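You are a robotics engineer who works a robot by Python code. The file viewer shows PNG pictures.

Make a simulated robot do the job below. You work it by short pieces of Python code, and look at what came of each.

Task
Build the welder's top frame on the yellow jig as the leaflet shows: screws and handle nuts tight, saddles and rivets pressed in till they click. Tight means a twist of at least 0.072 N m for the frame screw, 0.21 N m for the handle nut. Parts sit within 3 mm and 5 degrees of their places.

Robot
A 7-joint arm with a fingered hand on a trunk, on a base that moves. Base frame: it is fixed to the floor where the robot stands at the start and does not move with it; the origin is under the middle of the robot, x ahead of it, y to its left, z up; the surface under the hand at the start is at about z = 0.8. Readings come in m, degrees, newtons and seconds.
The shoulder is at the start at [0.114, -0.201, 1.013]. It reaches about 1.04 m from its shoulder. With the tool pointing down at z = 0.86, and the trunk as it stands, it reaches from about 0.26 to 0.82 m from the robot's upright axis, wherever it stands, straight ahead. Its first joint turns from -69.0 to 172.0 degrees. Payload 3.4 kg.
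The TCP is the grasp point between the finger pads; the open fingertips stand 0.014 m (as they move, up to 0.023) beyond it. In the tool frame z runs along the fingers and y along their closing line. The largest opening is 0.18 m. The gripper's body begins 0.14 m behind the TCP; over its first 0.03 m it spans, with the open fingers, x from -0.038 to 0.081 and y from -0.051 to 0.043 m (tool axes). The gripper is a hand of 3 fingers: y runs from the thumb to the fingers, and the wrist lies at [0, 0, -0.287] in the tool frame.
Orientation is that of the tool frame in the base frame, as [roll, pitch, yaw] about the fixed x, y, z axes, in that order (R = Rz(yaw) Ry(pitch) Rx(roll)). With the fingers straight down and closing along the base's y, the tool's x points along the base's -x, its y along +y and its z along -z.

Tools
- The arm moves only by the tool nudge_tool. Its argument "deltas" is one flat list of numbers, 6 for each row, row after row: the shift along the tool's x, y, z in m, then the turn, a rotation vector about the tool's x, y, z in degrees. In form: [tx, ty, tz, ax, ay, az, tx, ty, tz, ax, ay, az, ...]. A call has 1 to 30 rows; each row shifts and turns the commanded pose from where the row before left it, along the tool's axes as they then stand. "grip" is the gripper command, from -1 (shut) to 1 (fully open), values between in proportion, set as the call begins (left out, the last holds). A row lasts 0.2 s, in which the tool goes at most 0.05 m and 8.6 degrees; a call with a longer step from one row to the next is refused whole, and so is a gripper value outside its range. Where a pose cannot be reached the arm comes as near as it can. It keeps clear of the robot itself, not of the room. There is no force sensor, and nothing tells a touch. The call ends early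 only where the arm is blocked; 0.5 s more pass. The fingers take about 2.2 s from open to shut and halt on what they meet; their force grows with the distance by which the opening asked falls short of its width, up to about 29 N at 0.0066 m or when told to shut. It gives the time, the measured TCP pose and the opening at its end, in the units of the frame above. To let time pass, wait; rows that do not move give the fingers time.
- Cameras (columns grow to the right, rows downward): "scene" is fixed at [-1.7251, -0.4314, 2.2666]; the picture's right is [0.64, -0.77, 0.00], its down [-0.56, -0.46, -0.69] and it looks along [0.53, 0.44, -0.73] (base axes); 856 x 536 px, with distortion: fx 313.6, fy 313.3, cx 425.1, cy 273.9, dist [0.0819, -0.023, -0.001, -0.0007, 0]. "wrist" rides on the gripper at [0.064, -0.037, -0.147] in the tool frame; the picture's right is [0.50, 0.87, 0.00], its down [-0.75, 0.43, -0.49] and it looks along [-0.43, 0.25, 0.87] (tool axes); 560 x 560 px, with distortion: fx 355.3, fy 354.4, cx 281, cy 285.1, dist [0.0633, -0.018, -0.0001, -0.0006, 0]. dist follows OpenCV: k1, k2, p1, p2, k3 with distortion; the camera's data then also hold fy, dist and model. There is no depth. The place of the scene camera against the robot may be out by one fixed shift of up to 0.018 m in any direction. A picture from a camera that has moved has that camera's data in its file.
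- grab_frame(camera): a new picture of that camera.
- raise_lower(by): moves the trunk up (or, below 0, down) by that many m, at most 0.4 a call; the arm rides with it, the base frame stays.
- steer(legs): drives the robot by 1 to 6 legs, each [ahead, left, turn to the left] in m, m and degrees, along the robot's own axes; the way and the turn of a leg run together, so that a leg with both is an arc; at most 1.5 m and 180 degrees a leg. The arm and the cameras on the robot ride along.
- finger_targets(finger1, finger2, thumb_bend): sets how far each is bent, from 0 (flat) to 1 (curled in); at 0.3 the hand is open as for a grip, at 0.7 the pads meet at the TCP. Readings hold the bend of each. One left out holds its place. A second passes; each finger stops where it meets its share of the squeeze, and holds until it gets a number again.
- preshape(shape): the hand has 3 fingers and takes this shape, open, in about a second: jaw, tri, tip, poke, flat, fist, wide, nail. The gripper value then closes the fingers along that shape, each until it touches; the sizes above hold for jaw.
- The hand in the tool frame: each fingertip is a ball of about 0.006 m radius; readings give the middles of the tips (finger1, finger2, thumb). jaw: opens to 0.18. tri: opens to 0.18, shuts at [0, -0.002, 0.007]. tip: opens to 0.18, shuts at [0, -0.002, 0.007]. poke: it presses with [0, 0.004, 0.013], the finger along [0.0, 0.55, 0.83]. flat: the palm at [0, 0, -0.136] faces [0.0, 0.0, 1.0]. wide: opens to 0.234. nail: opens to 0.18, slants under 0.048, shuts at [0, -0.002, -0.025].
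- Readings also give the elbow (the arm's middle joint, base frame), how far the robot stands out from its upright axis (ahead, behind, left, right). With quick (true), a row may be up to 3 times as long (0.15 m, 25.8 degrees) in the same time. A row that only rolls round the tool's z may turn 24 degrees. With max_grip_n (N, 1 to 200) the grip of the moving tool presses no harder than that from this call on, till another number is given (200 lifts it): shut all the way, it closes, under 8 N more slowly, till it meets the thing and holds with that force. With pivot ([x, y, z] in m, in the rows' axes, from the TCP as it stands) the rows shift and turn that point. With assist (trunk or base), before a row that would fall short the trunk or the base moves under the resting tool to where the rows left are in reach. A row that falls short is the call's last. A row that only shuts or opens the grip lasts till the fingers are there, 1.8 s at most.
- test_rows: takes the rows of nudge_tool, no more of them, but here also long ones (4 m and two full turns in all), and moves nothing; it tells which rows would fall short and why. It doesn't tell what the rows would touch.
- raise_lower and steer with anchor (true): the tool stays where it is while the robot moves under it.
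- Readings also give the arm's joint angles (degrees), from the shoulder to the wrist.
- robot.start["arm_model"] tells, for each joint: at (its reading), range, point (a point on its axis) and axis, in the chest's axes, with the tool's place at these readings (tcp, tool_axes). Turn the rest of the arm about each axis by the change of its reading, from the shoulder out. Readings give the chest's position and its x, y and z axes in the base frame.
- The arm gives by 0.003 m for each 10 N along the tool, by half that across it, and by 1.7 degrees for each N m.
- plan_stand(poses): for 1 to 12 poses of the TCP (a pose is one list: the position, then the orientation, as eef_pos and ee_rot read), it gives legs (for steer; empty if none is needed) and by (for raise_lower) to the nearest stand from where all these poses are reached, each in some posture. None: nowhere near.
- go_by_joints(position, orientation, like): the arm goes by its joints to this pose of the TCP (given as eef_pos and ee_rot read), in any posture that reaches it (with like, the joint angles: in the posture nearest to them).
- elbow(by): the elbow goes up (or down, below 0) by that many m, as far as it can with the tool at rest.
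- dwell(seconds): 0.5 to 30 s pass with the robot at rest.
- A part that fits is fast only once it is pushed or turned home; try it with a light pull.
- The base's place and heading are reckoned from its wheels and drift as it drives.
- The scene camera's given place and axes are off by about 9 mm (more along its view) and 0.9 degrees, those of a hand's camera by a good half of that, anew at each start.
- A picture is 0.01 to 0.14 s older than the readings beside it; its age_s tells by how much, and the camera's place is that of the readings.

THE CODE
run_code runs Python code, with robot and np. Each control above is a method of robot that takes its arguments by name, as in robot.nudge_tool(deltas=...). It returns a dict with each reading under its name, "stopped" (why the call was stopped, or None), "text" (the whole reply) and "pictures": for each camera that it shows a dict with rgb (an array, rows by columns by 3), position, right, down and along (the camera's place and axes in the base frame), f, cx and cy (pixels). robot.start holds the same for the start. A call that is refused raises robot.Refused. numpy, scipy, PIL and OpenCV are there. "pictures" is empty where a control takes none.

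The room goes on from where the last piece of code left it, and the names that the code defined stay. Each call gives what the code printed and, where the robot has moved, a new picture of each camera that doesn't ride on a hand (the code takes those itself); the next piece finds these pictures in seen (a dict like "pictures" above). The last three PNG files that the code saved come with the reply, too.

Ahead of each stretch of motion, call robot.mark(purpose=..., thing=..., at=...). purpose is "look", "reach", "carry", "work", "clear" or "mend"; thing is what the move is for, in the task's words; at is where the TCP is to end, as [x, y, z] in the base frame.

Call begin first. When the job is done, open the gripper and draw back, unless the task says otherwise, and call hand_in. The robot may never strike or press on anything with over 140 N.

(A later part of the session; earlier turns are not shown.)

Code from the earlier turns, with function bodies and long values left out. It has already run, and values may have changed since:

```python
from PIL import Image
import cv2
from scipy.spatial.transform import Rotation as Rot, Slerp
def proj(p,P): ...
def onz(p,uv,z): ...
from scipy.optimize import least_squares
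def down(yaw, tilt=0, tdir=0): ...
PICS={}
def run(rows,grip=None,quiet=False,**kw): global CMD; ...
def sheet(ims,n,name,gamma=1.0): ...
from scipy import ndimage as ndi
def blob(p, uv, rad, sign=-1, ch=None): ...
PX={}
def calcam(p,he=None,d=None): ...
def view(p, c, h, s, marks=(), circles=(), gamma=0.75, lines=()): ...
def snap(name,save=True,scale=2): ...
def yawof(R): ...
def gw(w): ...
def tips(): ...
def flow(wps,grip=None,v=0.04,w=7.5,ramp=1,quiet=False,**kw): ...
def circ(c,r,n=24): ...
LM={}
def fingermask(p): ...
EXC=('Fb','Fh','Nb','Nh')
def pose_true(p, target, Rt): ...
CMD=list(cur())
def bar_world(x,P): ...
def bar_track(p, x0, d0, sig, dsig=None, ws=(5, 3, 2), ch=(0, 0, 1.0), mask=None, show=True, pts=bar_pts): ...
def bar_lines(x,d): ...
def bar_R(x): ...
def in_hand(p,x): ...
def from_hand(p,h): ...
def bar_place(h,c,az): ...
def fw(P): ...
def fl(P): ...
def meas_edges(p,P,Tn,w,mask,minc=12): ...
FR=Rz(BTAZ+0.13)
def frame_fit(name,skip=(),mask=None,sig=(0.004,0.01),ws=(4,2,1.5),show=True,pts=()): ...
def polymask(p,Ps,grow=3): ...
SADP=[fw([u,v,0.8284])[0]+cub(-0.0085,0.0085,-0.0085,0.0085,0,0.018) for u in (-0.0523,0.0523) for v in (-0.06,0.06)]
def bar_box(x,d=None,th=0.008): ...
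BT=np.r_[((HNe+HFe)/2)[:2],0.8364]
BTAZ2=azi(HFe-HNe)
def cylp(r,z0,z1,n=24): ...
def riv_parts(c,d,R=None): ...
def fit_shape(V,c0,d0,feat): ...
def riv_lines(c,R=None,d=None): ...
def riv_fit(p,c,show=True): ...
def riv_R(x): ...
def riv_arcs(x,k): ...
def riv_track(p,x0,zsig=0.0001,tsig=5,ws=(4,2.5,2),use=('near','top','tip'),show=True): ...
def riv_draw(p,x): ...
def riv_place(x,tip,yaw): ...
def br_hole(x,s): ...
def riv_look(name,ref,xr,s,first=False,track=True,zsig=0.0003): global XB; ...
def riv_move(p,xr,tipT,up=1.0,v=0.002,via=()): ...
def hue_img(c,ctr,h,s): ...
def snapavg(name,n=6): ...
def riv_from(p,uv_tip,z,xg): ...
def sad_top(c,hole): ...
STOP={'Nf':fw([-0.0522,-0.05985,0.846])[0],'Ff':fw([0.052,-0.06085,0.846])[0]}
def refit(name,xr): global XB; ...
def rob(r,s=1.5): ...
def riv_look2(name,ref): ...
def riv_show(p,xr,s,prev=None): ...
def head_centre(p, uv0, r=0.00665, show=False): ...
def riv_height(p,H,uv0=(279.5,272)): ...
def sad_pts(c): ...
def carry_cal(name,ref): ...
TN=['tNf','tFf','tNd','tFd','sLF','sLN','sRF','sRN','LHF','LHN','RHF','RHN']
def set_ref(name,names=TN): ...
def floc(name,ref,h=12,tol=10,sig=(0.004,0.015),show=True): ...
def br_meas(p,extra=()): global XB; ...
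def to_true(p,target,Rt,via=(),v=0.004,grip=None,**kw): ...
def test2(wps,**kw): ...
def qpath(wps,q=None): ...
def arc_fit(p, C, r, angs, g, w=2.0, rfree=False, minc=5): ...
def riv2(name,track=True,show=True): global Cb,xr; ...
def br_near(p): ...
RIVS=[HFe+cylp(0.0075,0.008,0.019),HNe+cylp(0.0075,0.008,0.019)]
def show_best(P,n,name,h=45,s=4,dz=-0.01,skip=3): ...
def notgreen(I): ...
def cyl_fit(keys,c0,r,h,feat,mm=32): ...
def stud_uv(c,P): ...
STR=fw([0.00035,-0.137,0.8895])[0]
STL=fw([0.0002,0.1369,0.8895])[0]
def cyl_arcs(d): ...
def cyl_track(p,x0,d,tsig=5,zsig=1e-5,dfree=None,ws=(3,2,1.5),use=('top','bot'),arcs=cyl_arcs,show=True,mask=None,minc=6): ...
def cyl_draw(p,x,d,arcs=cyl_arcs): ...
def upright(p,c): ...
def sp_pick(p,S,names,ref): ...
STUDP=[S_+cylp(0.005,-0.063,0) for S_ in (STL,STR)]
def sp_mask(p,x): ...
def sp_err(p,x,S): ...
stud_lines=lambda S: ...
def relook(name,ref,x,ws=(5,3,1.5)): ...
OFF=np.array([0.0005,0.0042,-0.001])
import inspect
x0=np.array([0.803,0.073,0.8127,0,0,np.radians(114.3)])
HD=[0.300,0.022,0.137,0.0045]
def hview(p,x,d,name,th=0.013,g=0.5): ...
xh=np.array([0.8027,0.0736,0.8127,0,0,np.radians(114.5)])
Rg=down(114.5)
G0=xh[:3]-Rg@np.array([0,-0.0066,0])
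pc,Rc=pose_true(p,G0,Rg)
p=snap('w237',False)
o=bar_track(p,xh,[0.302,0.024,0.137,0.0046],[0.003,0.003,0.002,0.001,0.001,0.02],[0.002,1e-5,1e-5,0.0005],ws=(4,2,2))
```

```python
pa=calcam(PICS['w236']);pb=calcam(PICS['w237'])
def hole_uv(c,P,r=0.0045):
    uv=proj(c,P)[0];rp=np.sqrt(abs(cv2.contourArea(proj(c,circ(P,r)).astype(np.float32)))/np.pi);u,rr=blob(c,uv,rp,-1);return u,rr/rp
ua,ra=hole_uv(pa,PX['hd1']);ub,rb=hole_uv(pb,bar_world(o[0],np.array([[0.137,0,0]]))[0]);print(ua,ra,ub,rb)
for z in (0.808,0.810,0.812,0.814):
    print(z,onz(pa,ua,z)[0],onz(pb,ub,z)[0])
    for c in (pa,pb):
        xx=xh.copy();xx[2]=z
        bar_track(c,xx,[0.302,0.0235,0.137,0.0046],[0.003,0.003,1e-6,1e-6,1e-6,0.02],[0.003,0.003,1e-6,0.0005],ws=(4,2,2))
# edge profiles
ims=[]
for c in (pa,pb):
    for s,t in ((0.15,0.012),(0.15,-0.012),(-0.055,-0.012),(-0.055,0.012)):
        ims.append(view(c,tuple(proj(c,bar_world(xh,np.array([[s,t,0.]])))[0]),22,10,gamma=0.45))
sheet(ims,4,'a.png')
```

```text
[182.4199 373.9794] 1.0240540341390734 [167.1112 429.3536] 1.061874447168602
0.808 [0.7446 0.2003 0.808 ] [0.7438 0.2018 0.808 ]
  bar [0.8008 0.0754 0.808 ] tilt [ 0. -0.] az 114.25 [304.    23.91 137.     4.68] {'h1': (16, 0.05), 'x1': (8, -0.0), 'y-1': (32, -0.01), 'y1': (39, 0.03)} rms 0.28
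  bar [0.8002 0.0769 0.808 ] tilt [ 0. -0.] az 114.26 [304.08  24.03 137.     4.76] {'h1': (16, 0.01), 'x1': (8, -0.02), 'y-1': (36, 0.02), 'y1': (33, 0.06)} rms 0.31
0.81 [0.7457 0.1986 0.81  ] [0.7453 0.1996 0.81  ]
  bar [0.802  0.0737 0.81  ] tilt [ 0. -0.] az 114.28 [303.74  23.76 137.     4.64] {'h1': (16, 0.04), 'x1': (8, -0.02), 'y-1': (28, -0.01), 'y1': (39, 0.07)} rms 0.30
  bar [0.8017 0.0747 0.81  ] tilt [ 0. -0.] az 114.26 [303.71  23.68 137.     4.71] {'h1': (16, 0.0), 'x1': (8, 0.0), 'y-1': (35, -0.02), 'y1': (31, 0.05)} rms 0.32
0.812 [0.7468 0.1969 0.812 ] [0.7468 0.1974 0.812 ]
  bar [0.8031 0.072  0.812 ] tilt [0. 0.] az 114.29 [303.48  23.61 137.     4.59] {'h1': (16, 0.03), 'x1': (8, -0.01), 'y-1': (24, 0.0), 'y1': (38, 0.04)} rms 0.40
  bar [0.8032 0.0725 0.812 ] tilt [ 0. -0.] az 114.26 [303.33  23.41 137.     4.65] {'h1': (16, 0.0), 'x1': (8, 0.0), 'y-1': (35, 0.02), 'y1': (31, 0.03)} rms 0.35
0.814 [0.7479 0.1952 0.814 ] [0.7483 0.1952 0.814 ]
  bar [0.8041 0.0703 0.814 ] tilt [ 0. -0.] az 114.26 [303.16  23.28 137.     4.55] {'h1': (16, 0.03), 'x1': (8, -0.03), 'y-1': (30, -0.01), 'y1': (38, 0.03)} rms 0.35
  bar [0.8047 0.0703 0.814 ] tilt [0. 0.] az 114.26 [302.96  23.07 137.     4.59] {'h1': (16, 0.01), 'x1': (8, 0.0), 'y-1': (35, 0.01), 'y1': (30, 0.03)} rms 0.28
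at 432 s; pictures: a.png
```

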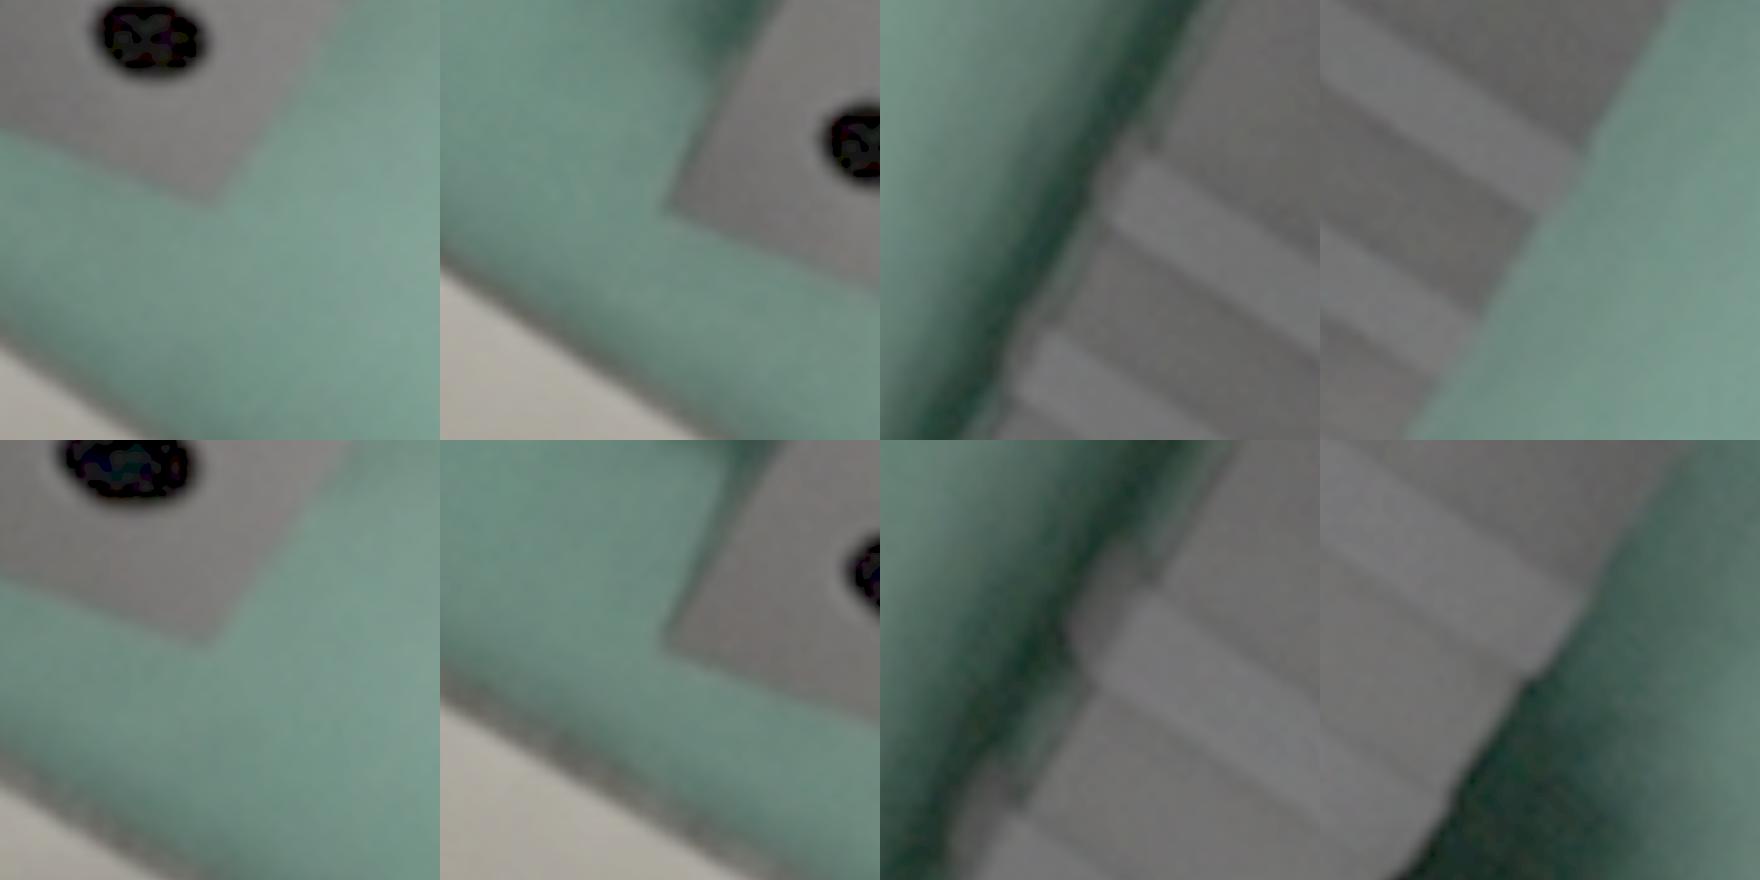

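```python
HD=[0.303,0.0232,0.1369,0.0046]
xh=np.array([0.804,0.0712,0.8132,0,0,np.radians(114.27)])
run([[0]*6],grip=gw(0.02),max_grip_n=8);tips()
p=snap('w238',False)
o=bar_track(p,xh,HD,[0.003,0.003,0.0003,0.003,0.001,0.02],None,ws=(4,2,2));print(in_hand(p,o[0])[0])
hview(p,o[0],o[1],'a.png')
```

```text
t 433.6 pos [0.7984, 0.069, 0.8164] rot [-179.8, 0.0, -65.4] w 0.032 q [116.1, 38.6, -86.9, 61.5, -89.0, 98.9, -1.6] stop None
   meas-cmd mm [ 0.8 -1.1  1.2] deg [ 0.08 -0.18 -0.15]
   tips [[15.6, 10.6, 5.5], [-14.8, 10.1, 6.2], [0.1, -22.0, 6.6]] bend [0.65, 0.65, 0.62] w 0.032
w238 pose [0.7974 0.0716 0.815 ] yaw 114.52 tilt [0.44 0.14] | meas-cmd [-0.3  1.4 -0.2] [ 0.14 -0.44 -0.23]
  bar [0.8046 0.0714 0.8133] tilt [0.09 0.03] az 114.52  {'h1': (16, -0.09), 'x1': (8, 0.09), 'y-1': (32, -0.01), 'y1': (30, 0.04)} rms 0.34
[ 0.0032 -0.0065  0.0018]
at 434 s; pictures: scene, a.png
```

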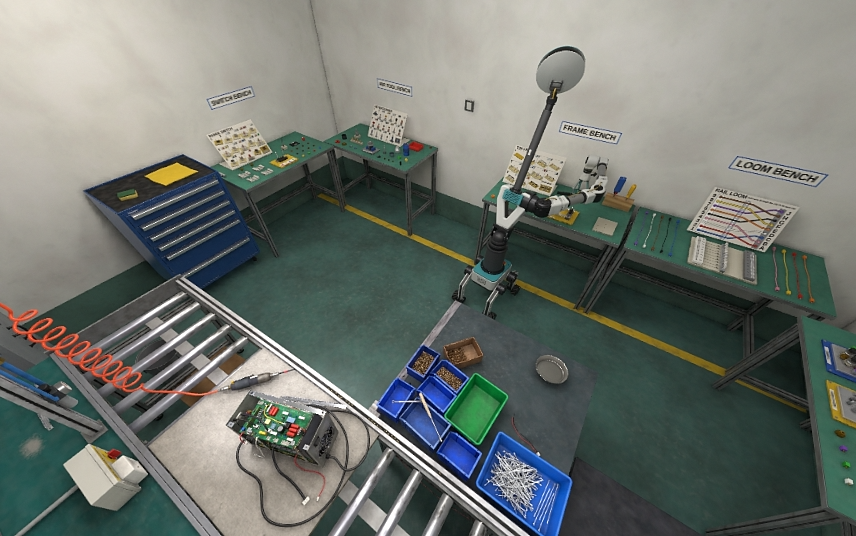

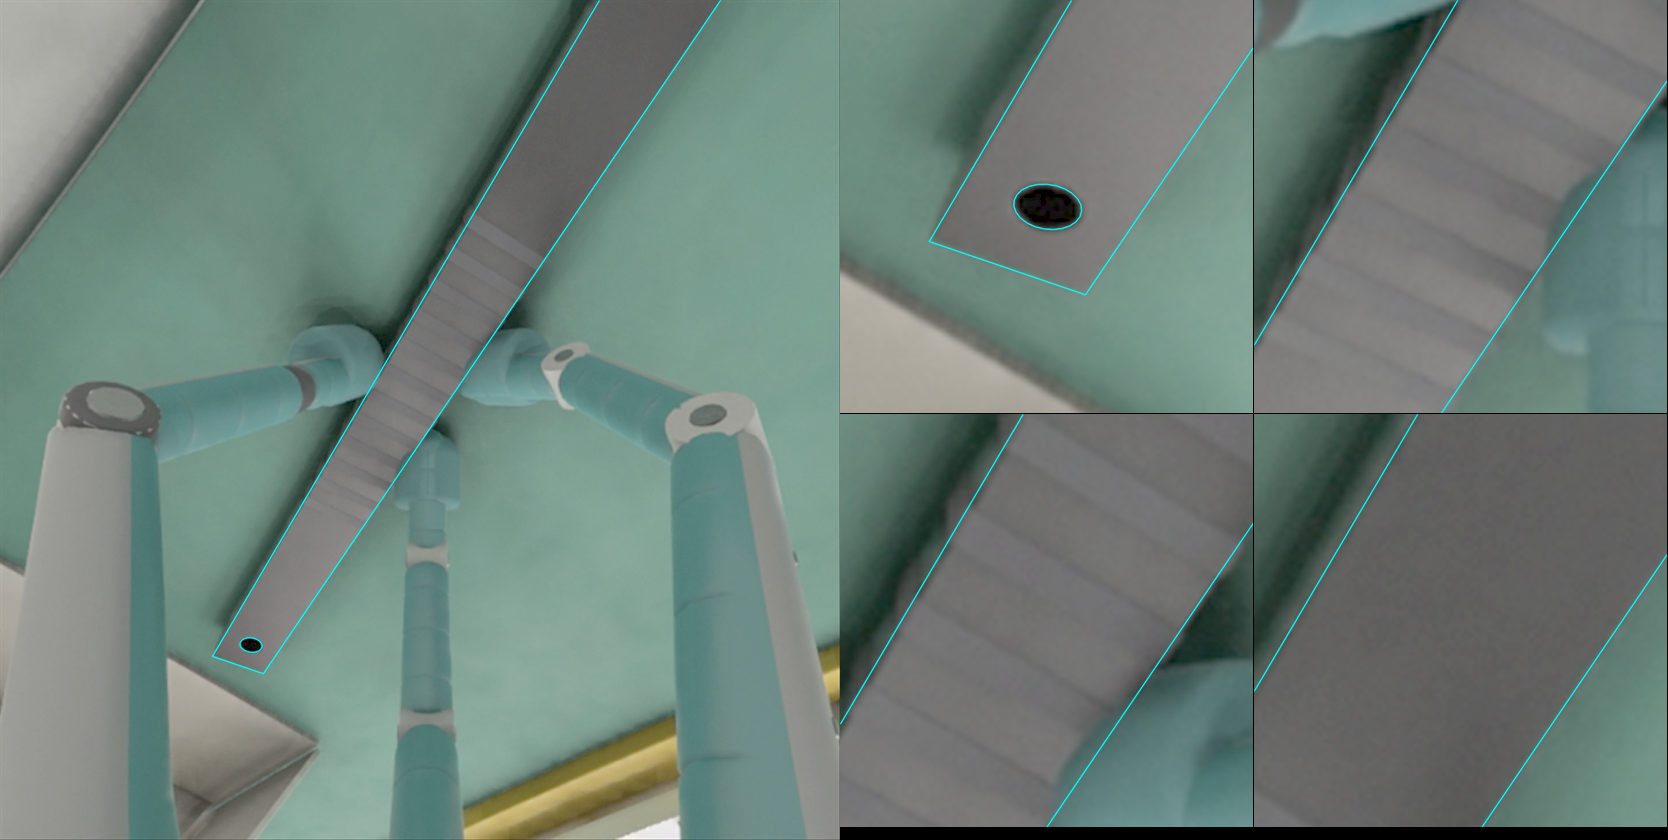

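```python
hH=in_hand(p,o[0])
robot.mark(purpose='carry',thing='handle',at=[0.49,0.144,0.877])
p0=CMD[0]+OFF
flow([(p0+[0,0,0.012],None,0.006),(p0+[-0.005,-0.002,0.04],None,0.012)],ramp=1);tips()
p=snap('w239',False)
x1=from_hand(p,hH)
o=bar_track(p,x1,HD,[0.002,0.002,0.0005,0.02,0.03,0.02],None,ws=(6,3,2));print(in_hand(p,o[0])[0],hH[0])
hview(p,o[0],o[1],'a.png')
```

```text
t 435.2 pos [0.7928, 0.0677, 0.8565] rot [-179.7, 0.0, -65.4] w 0.0313 q [119.1, 38.3, -86.0, 60.7, -88.4, 102.4, -1.8] stop None
   meas-cmd mm [ 0.2 -0.4  1.3] deg [ 0.13 -0.27 -0.15]
   tips [[13.4, 10.2, 4.9], [-11.6, 9.7, 5.1], [0.1, -22.0, 6.6]] bend [0.66, 0.66, 0.62] w 0.0313
w239 pose [0.7929 0.0684 0.8556] yaw 114.62 tilt [0.57 0.16] | meas-cmd [0.3 0.3 0.4] [ 0.16 -0.57 -0.14]
  bar [0.8006 0.0684 0.8553] tilt [2.16 0.57] az 114.76  {'h1': (16, 0.01), 'x1': (7, -0.13), 'y-1': (30, 0.13), 'y1': (27, -0.02)} rms 0.36
[ 0.0033 -0.007   0.0004] [ 0.0032 -0.0065  0.0018]
at 435 s; pictures: scene, a.png
```

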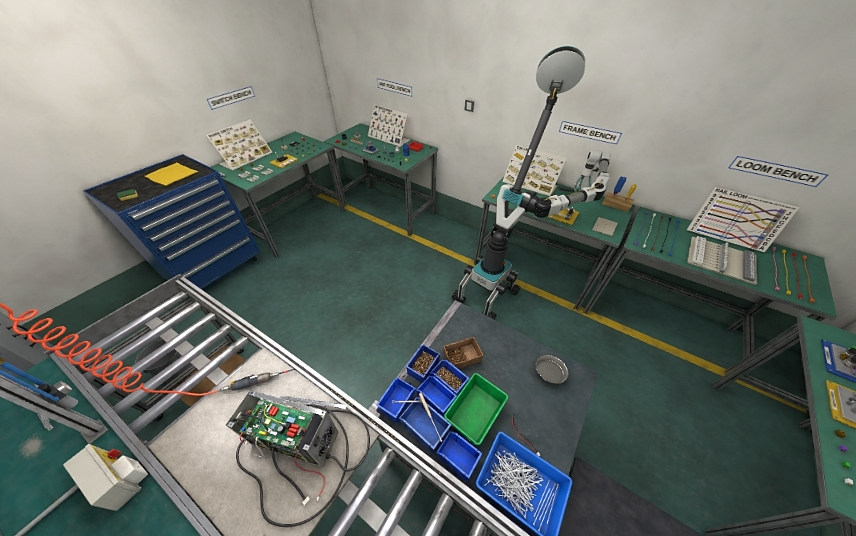

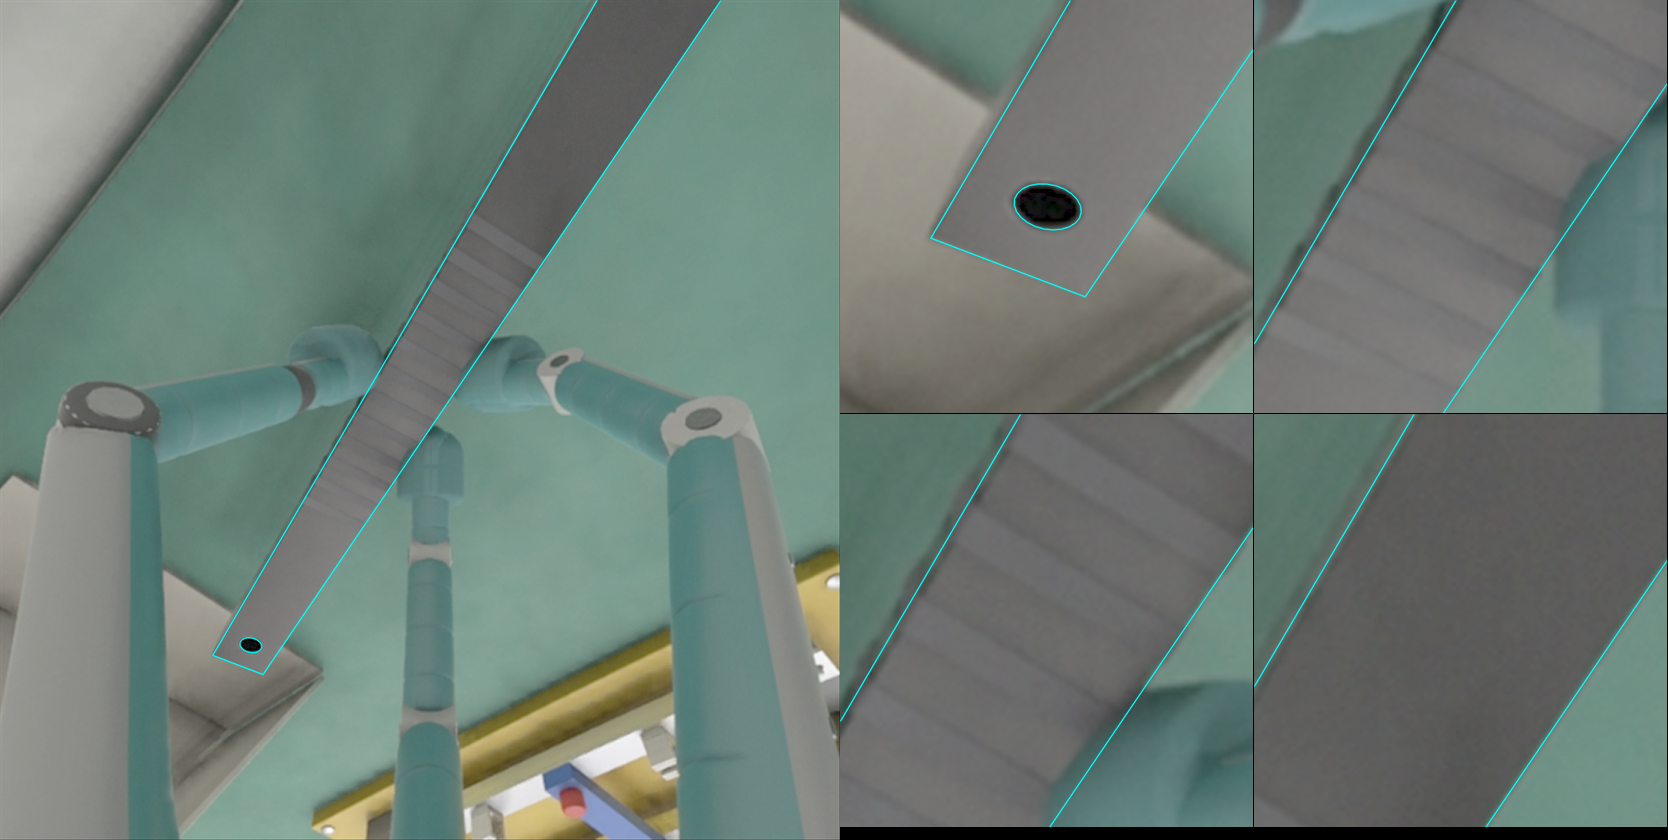

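```python
def rectify(c,x,u0=-0.16,u1=0.16,v=0.02,res=0.0002):
    U,V=np.meshgrid(np.arange(u0,u1,res),np.arange(-v,v,res));P=bar_world(x,np.c_[U.ravel(),V.ravel(),0*U.ravel()]);uv=proj(c,P).reshape(U.shape+(2,)).astype(np.float32)
    return cv2.remap(c['rgb'],uv[...,0],uv[...,1],cv2.INTER_CUBIC),U[0]
ims=[]
X238=np.array([0.8046,0.0714,0.8133,0,0,np.radians(114.52)]);X239=o[0]
for n,x in (('w88',xh),('w84',xh),('w236',xh),('w237',xh),('w238',X238),('w239',X239)):
    c=PICS[n].get('cal') or calcam(PICS[n]);im,U=rectify(c,x);g=im.astype(float);m=np.median(g[70:130,500:1100]);ims.append(Image.fromarray(np.clip((g-m)*4+110,0,255).astype(np.uint8)))
sheet(ims,1,'a.png')
```

```text
at 435 s; pictures: a.png
```

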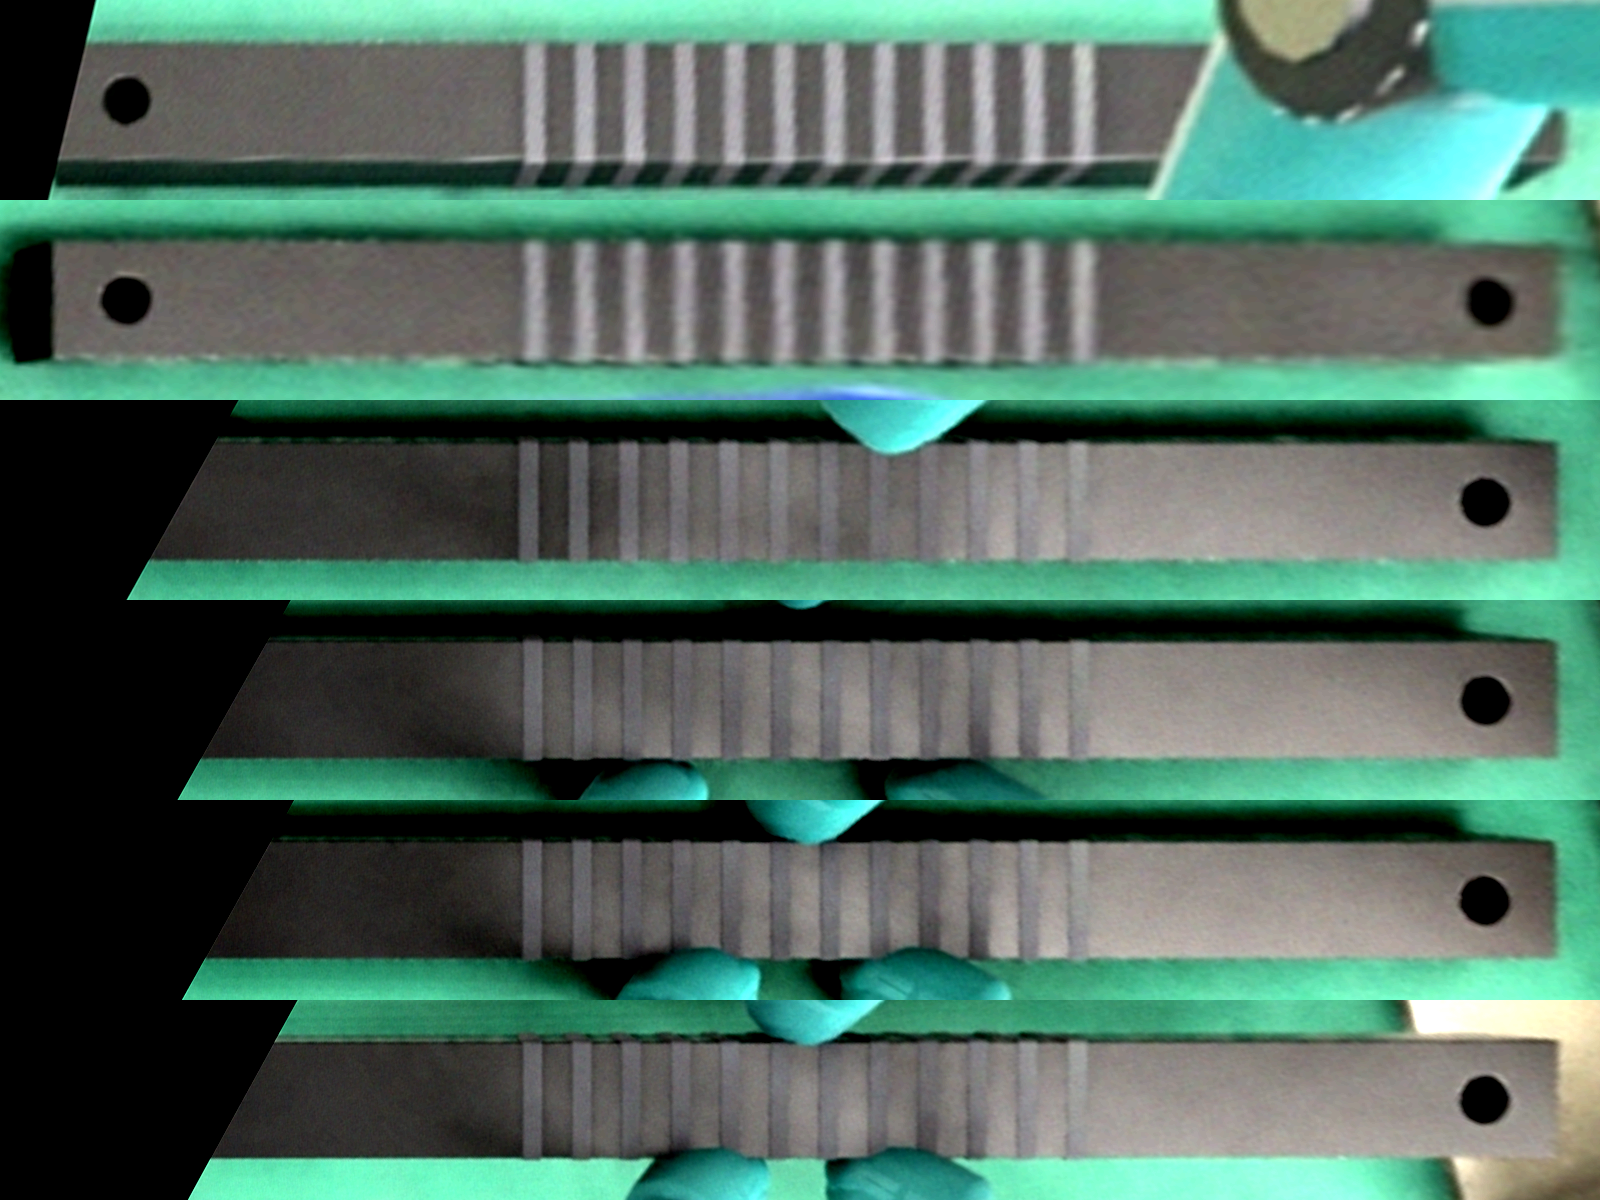

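```python
RIB=np.arange(-55,56,10)/1000
def rib_meas(c,x):
    res=0.0001;im,U=rectify(c,x,-0.07,0.07,0.007,res);g=im.astype(float)
    U=U;ch=(g[...,2]/(g[...,0]+1)).mean(0)
    k=np.r_[-np.ones(18),np.ones(36),-np.ones(18)];k=ndi.gaussian_filter1d(np.r_[np.zeros(10),k,np.zeros(10),0],3);k=(k+k[::-1])/2
    s=ndi.correlate1d(ch,k);out=[]
    for r in RIB:
        i=np.where(abs(U-r)<0.0035)[0];j=i[s[i].argmax()];dd=(s[j-1]-s[j+1])/(2*(s[j-1]-2*s[j]+s[j+1]));out.append(U[j]+dd*res)
    return np.array(out)
def h_track(c,x0,sig=(0.003,0.003,0.003,0.01,0.03,0.02),free=False,ws=(5,3,2),show=True,hole=True,d=None):
    d0=np.array(HD if d is None else d,float);x=np.array(x0,float);d=d0.copy();m=fingermask(c)*0
    for w in ws:
        L,W,hs,hr=d
        t=np.r_[np.linspace(-0.11,-0.06,18),np.linspace(0.06,0.147,26)];Pe=np.c_[t,0*t+W/2,0*t];Pw=bar_world(x,Pe);Tn=np.tile(bar_R(x)[:,0],(len(t),1))
        ie,ee,ne=meas_edges(c,Pw,Tn,w,m,8)
        ur=proj(c,bar_world(x,np.c_[rib_meas(c,x),0*RIB,0*RIB]));tr=proj(c,bar_world(x,np.c_[RIB,0*RIB+0.001,0*RIB]))-proj(c,bar_world(x,np.c_[RIB,0*RIB,0*RIB]));nr=np.c_[tr[:,1],-tr[:,0]];nr/=np.linalg.norm(nr,axis=1)[:,None]
        if hole: uh,rr=hole_uv(c,bar_world(x,np.array([[hs,0,0]]))[0],hr)
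        def f(y,parts=False):
            xx=y[:6];W_,hs_=(y[6],y[7]) if free else (W,hs)
            a=((proj(c,bar_world(xx,np.c_[t[ie],0*t[ie]+W_/2,0*t[ie]]))-ee)*ne).sum(1)
            b=((proj(c,bar_world(xx,np.c_[RIB,0*RIB,0*RIB]))-ur)*nr).sum(1)
            h=(proj(c,bar_world(xx,np.array([[hs_,0,0]])))[0]-uh) if hole else np.zeros(2)
            if parts: return a,b,h
            return np.r_[a/0.3,b/0.2,h/0.08,(xx-x0)/np.array(sig)]
        s=least_squares(f,np.r_[x,W,hs] if free else x,x_scale=0.001,loss='soft_l1',f_scale=1.5);x=s.x[:6]
        if free: d[1],d[2]=s.x[6:]
    a,b,h=f(s.x,True)
    if show: print('  handle',x[:3],'roll %.2f pitch %.2f az %.2f'%tuple(np.degrees(x[3:])),'n',len(a),'rms %.2f %.2f'%(a.std(),b.std()),np.round(h,2),np.round(d*1000,2) if free else '')
    return x
for n,x in (('w236',xh),('w237',xh),('w238',X238)):
    c=calcam(PICS[n]);h_track(c,x,sig=(0.003,0.003,0.003,1e-4,0.003,0.02),free=True)
h_track(PICS['w84']['cal'],xh,sig=(0.003,0.003,0.003,1e-4,0.003,0.02),free=True)
```

```text
handle [0.8035 0.0716 0.813 ] roll -0.00 pitch -0.03 az 114.28 n 44 rms 0.30 0.14 [-0. -0.] [303.    23.41 136.55   4.6 ]
  handle [0.8032 0.0725 0.8123] roll 0.00 pitch 0.09 az 114.28 n 44 rms 0.21 0.16 [-0. -0.] [303.    23.12 136.86   4.6 ]
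  handle [0.8038 0.0725 0.8124] roll 0.00 pitch 0.04 az 114.51 n 44 rms 0.26 0.23 [-0. -0.] [303.    23.16 136.79   4.6 ]
  handle [0.8033 0.072  0.8139] roll 0.00 pitch 0.01 az 114.32 n 44 rms 0.83 0.35 [-0. -0.] [303.    22.85 135.79   4.6 ]
at 435 s; pictures: none, as the robot has not moved
```

```python
HD=[0.303,0.02315,0.13682,0.0046]
p=calcam(PICS['w239']);xx=X239.copy();xx[3]=0
x=h_track(p,xx,sig=(0.003,0.003,0.003,0.02,0.03,0.02));hH=in_hand(p,x);print(hH[0],np.degrees(Rot.from_matrix(down(0).T@np.eye(3)).as_rotvec()))
SC=(STL+STR)/2;SAZ=np.degrees(np.arctan2(*(STL-STR)[1::-1]));print(SC,SAZ,np.linalg.norm(STL-STR))
hH0=(hH[0],in_hand(p,np.r_[x[:3],0,x[4],x[5]])[1])
a,R=bar_place(hH,SC+[0,0,0.013+0.009],SAZ);print(a,yawof(R),np.degrees(R[:2,2]))
OFF=np.array([0.0005,0.0048,-0.0005])
Rt=down(yawof(R))
wps=[(np.array([0.765,0.068,0.885]),down(113),0.025),(np.array([0.69,0.066,0.915]),down(109),0.03),(a+[0.02,-0.008,0.006],down(97.5),0.03),(a,Rt,0.012)]
test2(wps)
flow(wps,ramp=2);tips()
p=snap('w240')
```

```text
handle [0.7995 0.0695 0.8534] roll 1.90 pitch 0.29 az 114.64 n 44 rms 0.20 0.15 [0.07 0.05] 
[ 0.0017 -0.0065  0.0023] [  0. 180.   0.]
[0.4839 0.1438 0.8895] 96.61351144190252 0.27390004107338134
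[0.4772 0.1448 0.9135] 96.58047467561585 [2.448  0.4875]
15 every row is in reach
t 439.0 pos [0.4775, 0.1405, 0.9127] rot [179.9, 0.0, -83.5] w 0.0309 q [131.1, 56.9, -83.9, 121.6, -66.2, 104.3, 61.8] stop None
   meas-cmd mm [ 0.8  0.5 -1.3] deg [-0.01  0.1  -0.08]
   tips [[11.6, 9.9, 4.6], [-11.6, 9.7, 5.1], [0.1, -22.0, 6.6]] bend [0.66, 0.66, 0.62] w 0.0309
w240 pose [0.4764 0.1409 0.9128] yaw 96.41 tilt [ 0.12 -0.07] | meas-cmd [-0.2  0.9 -1.1] [-0.07 -0.12 -0.17]
at 439 s; pictures: scene, w240.png
```

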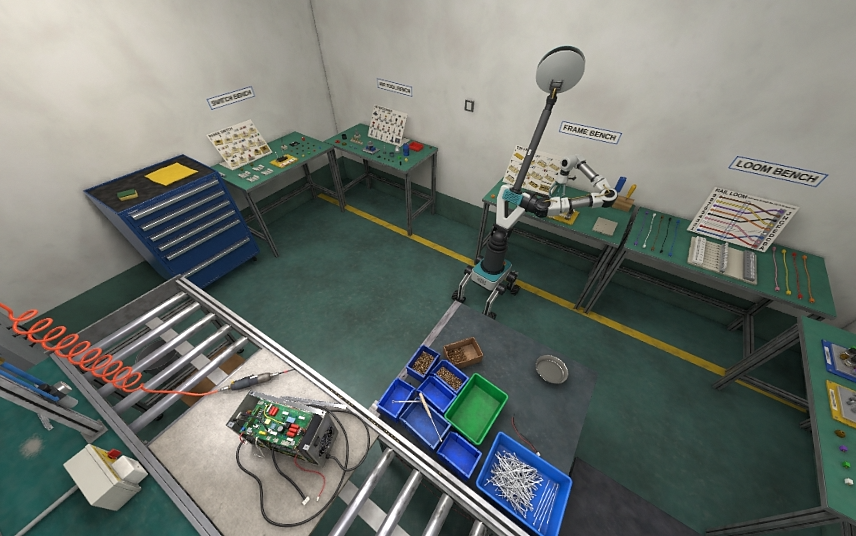

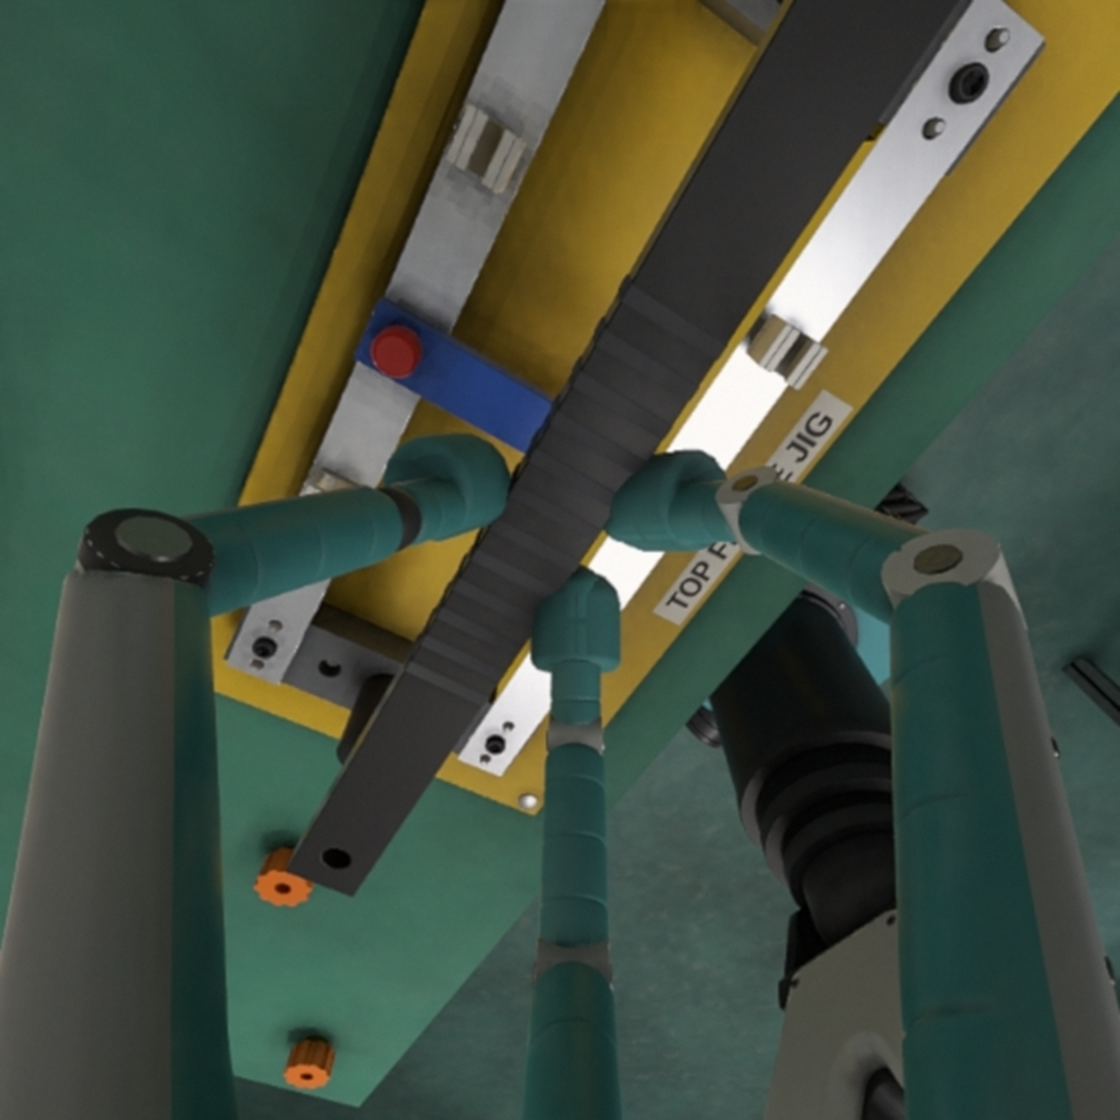

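```python
SPC=[np.r_[S[:2],0.8265]+cylp(0.0125,0,0.037) for S in (STL,STR)]
def h_mask(c,x):
    return fingermask(c)|polymask(c,SADP+[bar_box(np.r_[BT,0,0,np.radians(BTAZ2)])]+RIVS+STUDP+SPC+[bar_box(x,HD,0.0135)],3)
def h_look(name,ref,hH,ws=(5,3,1.5),new=True,hole=True,sig=(0.003,0.003,0.003,0.02,0.03,0.02)):
    if new: snap(name,False)
    c=carry_cal(name,ref);x=h_track(c,from_hand(c,hH),sig=sig,show=False,hole=hole);h=in_hand(c,x)
    c=frame_fit(name,skip=('Ne','Fe'),mask=h_mask(c,x),ws=ws,pts=[q for q in sad_pts(c)])
    x=h_track(c,from_hand(c,h),sig=sig,hole=hole);h=in_hand(c,x)
    e=[(bar_world(x,np.array([[s*HD[2],0,-0.013]]))[0]-S)@FR for s,S in ((1,STL),(-1,STR))]
    print('  in hand',np.round(h[0]*1000,2),'hole bottoms - stud tops (u,v,z) L',np.round(e[0]*1000,2),'R',np.round(e[1]*1000,2))
    return c,x,h
print(FR)
c,x,hH=h_look('w240','w235',hH,ws=(8,4,2,1.5),new=False)
def fview(c,x,name='a.png'):
    L=bar_lines(x,HD)+stud_lines(STL)+stud_lines(STR)+[np.r_[STL[:2],0]+circ([0,0,z],0.0095) for z in (0.8265,0.8623)]
    mk=[PX[k] for k in PX if k[0] in 'Ps' and len(k)<=4]
    a=view(c,(280,280),280,1.6,lines=L,marks=mk,gamma=0.6)
    ims=[view(c,tuple(proj(c,P)[0]),45,4.9,lines=L,marks=mk,gamma=0.55) for P in (bar_world(x,np.array([[0.137,0,0]]))[0],STL-[0,0,0.04],fw([-0.044,-0.137,0.8284]) if 0 else fw([-0.044,-0.137,0.8284]),fw([0.044,0.137,0.8284]))]
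    o=Image.new('RGB',(896+882,896));o.paste(a,(0,0))
    for k,i in enumerate(ims): o.paste(i,(896+k%2*441,k//2*441))
    o.save(name)
fview(c,x)
```

```text
[[ 0.9934 -0.1146  0.    ]
 [ 0.1146  0.9934  0.    ]
 [ 0.      0.      1.    ]]
  frame w240 [-0.59  2.72  0.71  0.06 -0.03 -0.04] true-cmd [-0.8  3.6 -0.4] No:38/0.09 Fi:33/0.35 Fo:24/0.28 LHF:16/0.11 Lb:7/0.23 Lo:5/0.10
  handle [0.4813 0.1423 0.9118] roll -1.94 pitch 0.72 az 96.10 n 40 rms 0.48 0.27 [-0.03 -0.03] 
  in hand [ 1.96 -5.28  1.76] hole bottoms - stud tops (u,v,z) L [-1.02 -1.56  7.58] R [-3.54 -1.27 11.04]
at 439 s; pictures: a.png
```

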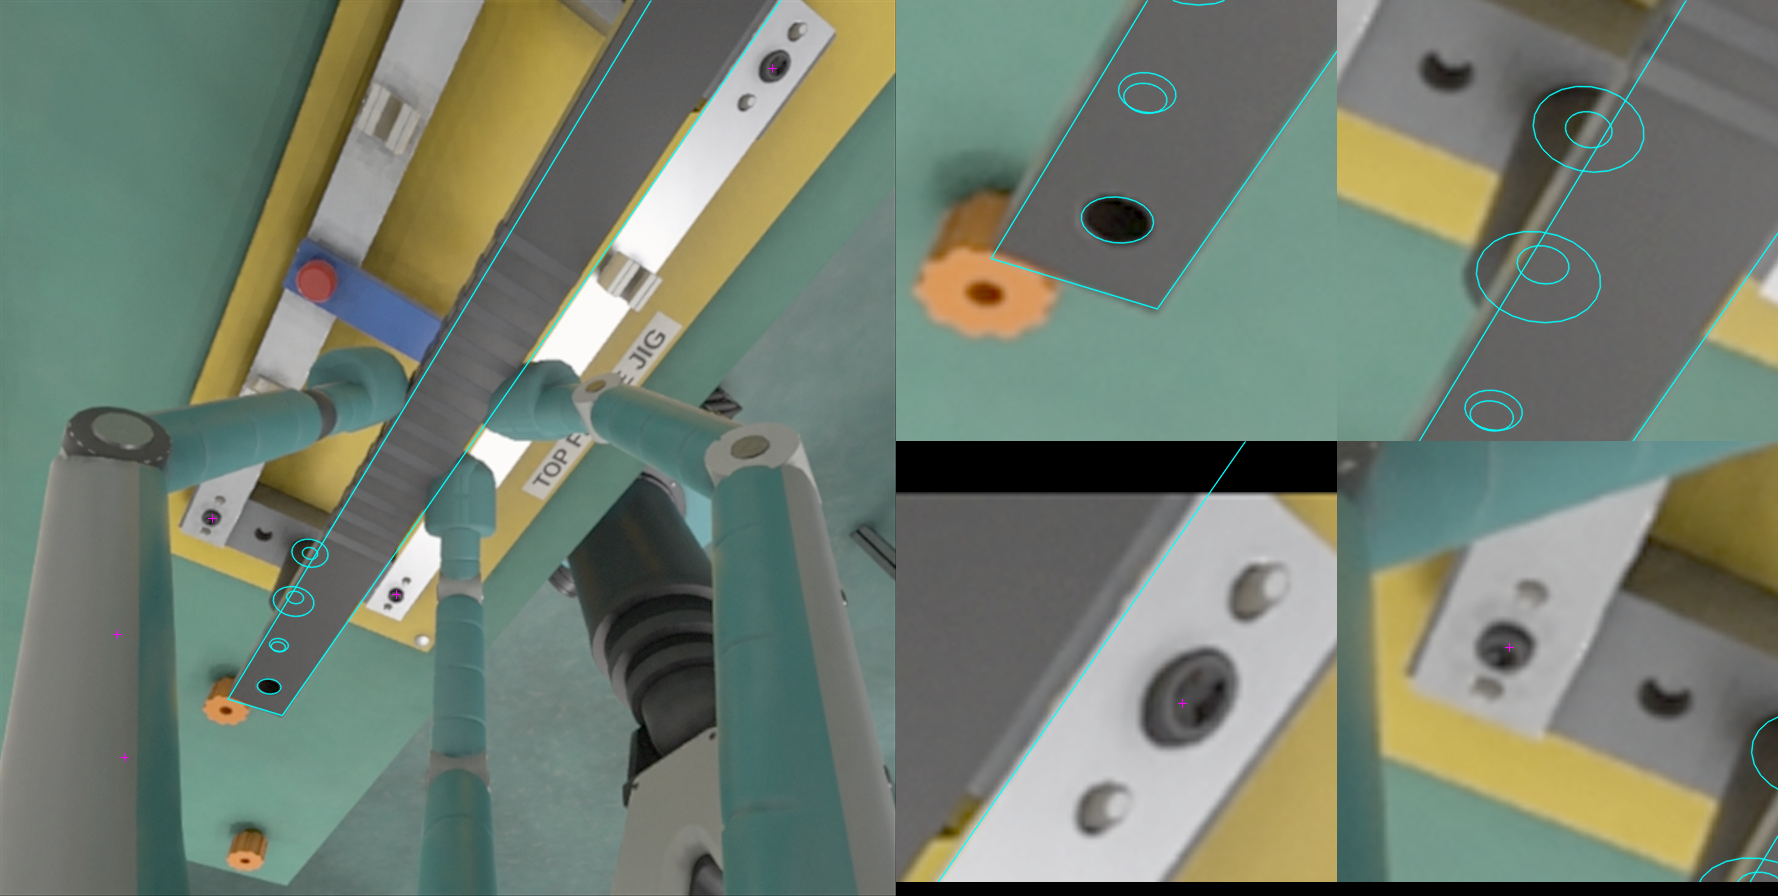

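```python
print(LM.keys(), EXC, TN)
print({k:np.round(fl(v)[0]*1000,1).tolist() for k,v in PX.items() if np.linalg.norm(np.array(v)[:2]-SC[:2])<0.25})
print({k:np.round(fl(v)[0]*1000,1).tolist() for k,v in STOP.items()})
```

```text
dict_keys(['LHF', 'LHN', 'RHF', 'RHN', 'C1', 'C2', 'C3', 'C4', 'P1', 'P2', 'P3', 'P4', 'P5', 'P6', 'P7', 'P8', 'P9', 'P10', 'nut1', 'sRF', 'sRN', 'sLN', 'sLF', 'nut2']) ('Fb', 'Fh', 'Nb', 'Nh') ['tNf', 'tFf', 'tNd', 'tFd', 'sLF', 'sLN', 'sRF', 'sRN', 'LHF', 'LHN', 'RHF', 'RHN']
{'AH1': [132.1, 99.2, 816.2], 'AH2': [137.0, 151.0, 816.2], 'Ac1': [145.3, 59.0, 815.5], 'Ac2': [111.7, 62.5, 815.4], 'Ac3': [123.7, 191.8, 813.6], 'Ac4': [157.3, 188.4, 814.8], 'Ah1': [129.7, 73.3, 816.4], 'Ah2': [139.4, 176.9, 816.4], 'Astud': [134.5, 125.2, 879.3], 'C1': [75.3, 180.3, 809.6], 'C2': [-91.8, 180.2, 809.4], 'C3': [75.9, -181.5, 809.9], 'J1': [83.6, 189.1, 807.4], 'J2': [-100.5, 188.5, 808.3], 'J3': [84.7, -189.9, 807.1], 'L1': [25.6, 136.4, 820.7], 'L2': [-26.4, 136.3, 820.7], 'R1': [26.1, -137.4, 819.9], 'lf': [184.9, 70.2, 802.6], 'r1a': [155.5, 25.0, 809.3], 'r1b': [155.7, 14.0, 809.2], 'r1c': [156.0, 2.9, 809.3], 'r1d': [157.4, -63.0, 809.3], 'r1e': [158.7, -123.0, 809.4], 'r2a': [199.7, 32.8, 809.4], 'r2b': [199.7, 21.8, 809.2], 'r2c': [199.8, 10.8, 809.3], 'r2d': [199.9, -55.2, 809.3], 'r2e': [200.0, -115.1, 809.4], 'sp1': [70.3, 235.1, 833.9], 'R2': [-25.9, -137.7, 819.4], 'r1f': [159.9, -183.0, 809.4], 'C4': [-90.9, -181.6, 809.5], 'J4': [-99.6, -189.8, 808.0], 'T1': [-96.8, -55.4, 809.2], 'T2': [-83.3, -55.3, 808.9], 's1': [-37.5, -219.3, 814.7], 'T3': [-83.3, 54.2, 808.6], 'T4': [-97.4, 54.0, 809.5], 'LhF': [52.0, 135.9, 826.3], 'LhN': [-51.9, 137.2, 826.5], 'LpFi': [51.9, 125.0, 831.6], 'LpNi': [-51.8, 126.2, 831.8], 'Lstud': [0.3, 136.4, 889.7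], 'RhF': [51.5, -136.9, 826.5], 'RhN': [-52.5, -137.0, 826.5], 'RpFi': [51.6, -125.8, 831.7], 'RpFo': [51.6, -147.9, 831.7], 'RpNi': [-52.3, -126.0, 831.5], 'RpNo': [-52.3, -148.0, 831.6], 'Rstud': [-0.7, -137.0, 889.3], 'LHF': [26.1, 136.2, 826.5], 'RHF': [25.8, -137.0, 826.7], 'q1a': [155.9, 25.8, 808.9], 'q1b': [156.2, 14.8, 808.8], 'q1c': [156.5, 3.8, 808.8], 'Fd': [52.3, 59.8, 828.4], 'Fe': [52.2, -0.1, 828.5], 'Ff': [52.3, -60.5, 828.3], 'LHN': [-26.8, 138.7, 824.9], 'Nd': [-52.3, 60.1, 828.1], 'Ne': [-52.2, 0.1, 828.5], 'Nf': [-52.3, -59.9, 828.6], 'Nb': [-52.1, 137.2, 828.1], 'Nh': [-52.5, -136.7, 828.5], 'Fb': [52.5, 136.7, 828.0], 'Fh': [52.2, -137.6, 828.4], 'RHN': [-26.5, -137.2, 826.6], 'hRF': [51.7, -137.4, 828.3], 'v1': [27.8, -242.4, 820.9], 'hRN': [-52.3, -137.2, 828.5], 'hLN': [-52.2, 136.5, 828.5], 'hLF': [52.2, 136.3, 828.4], 'sRF': [51.7, -137.4, 830.4], 'sRN': [-52.3, -137.2, 830.4], 'sLN': [-52.4, 137.7, 829.3], 'sLF': [51.7, 137.3, 829.4], 'x1': [75.6, 181.2, 809.5], 'x2': [-90.3, 179.0, 809.5], 'x3': [183.2, 69.2, 810.0], 'x4': [70.5, 236.5, 834.0], 'x6': [-141.1, 37.6, 809.0], 'tNf': [-52.2, -59.8, 846.0], 'tFf': [52.0, -60.8, 846.0], 'tNd': [-52.3, 60.0, 846.0], 'tFd': [52.1, 59.4, 846.0]}
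{'Nf': [-52.2, -59.8, 846.0], 'Ff': [52.0, -60.8, 846.0]}
at 439 s; pictures: none, as the robot has not moved
```

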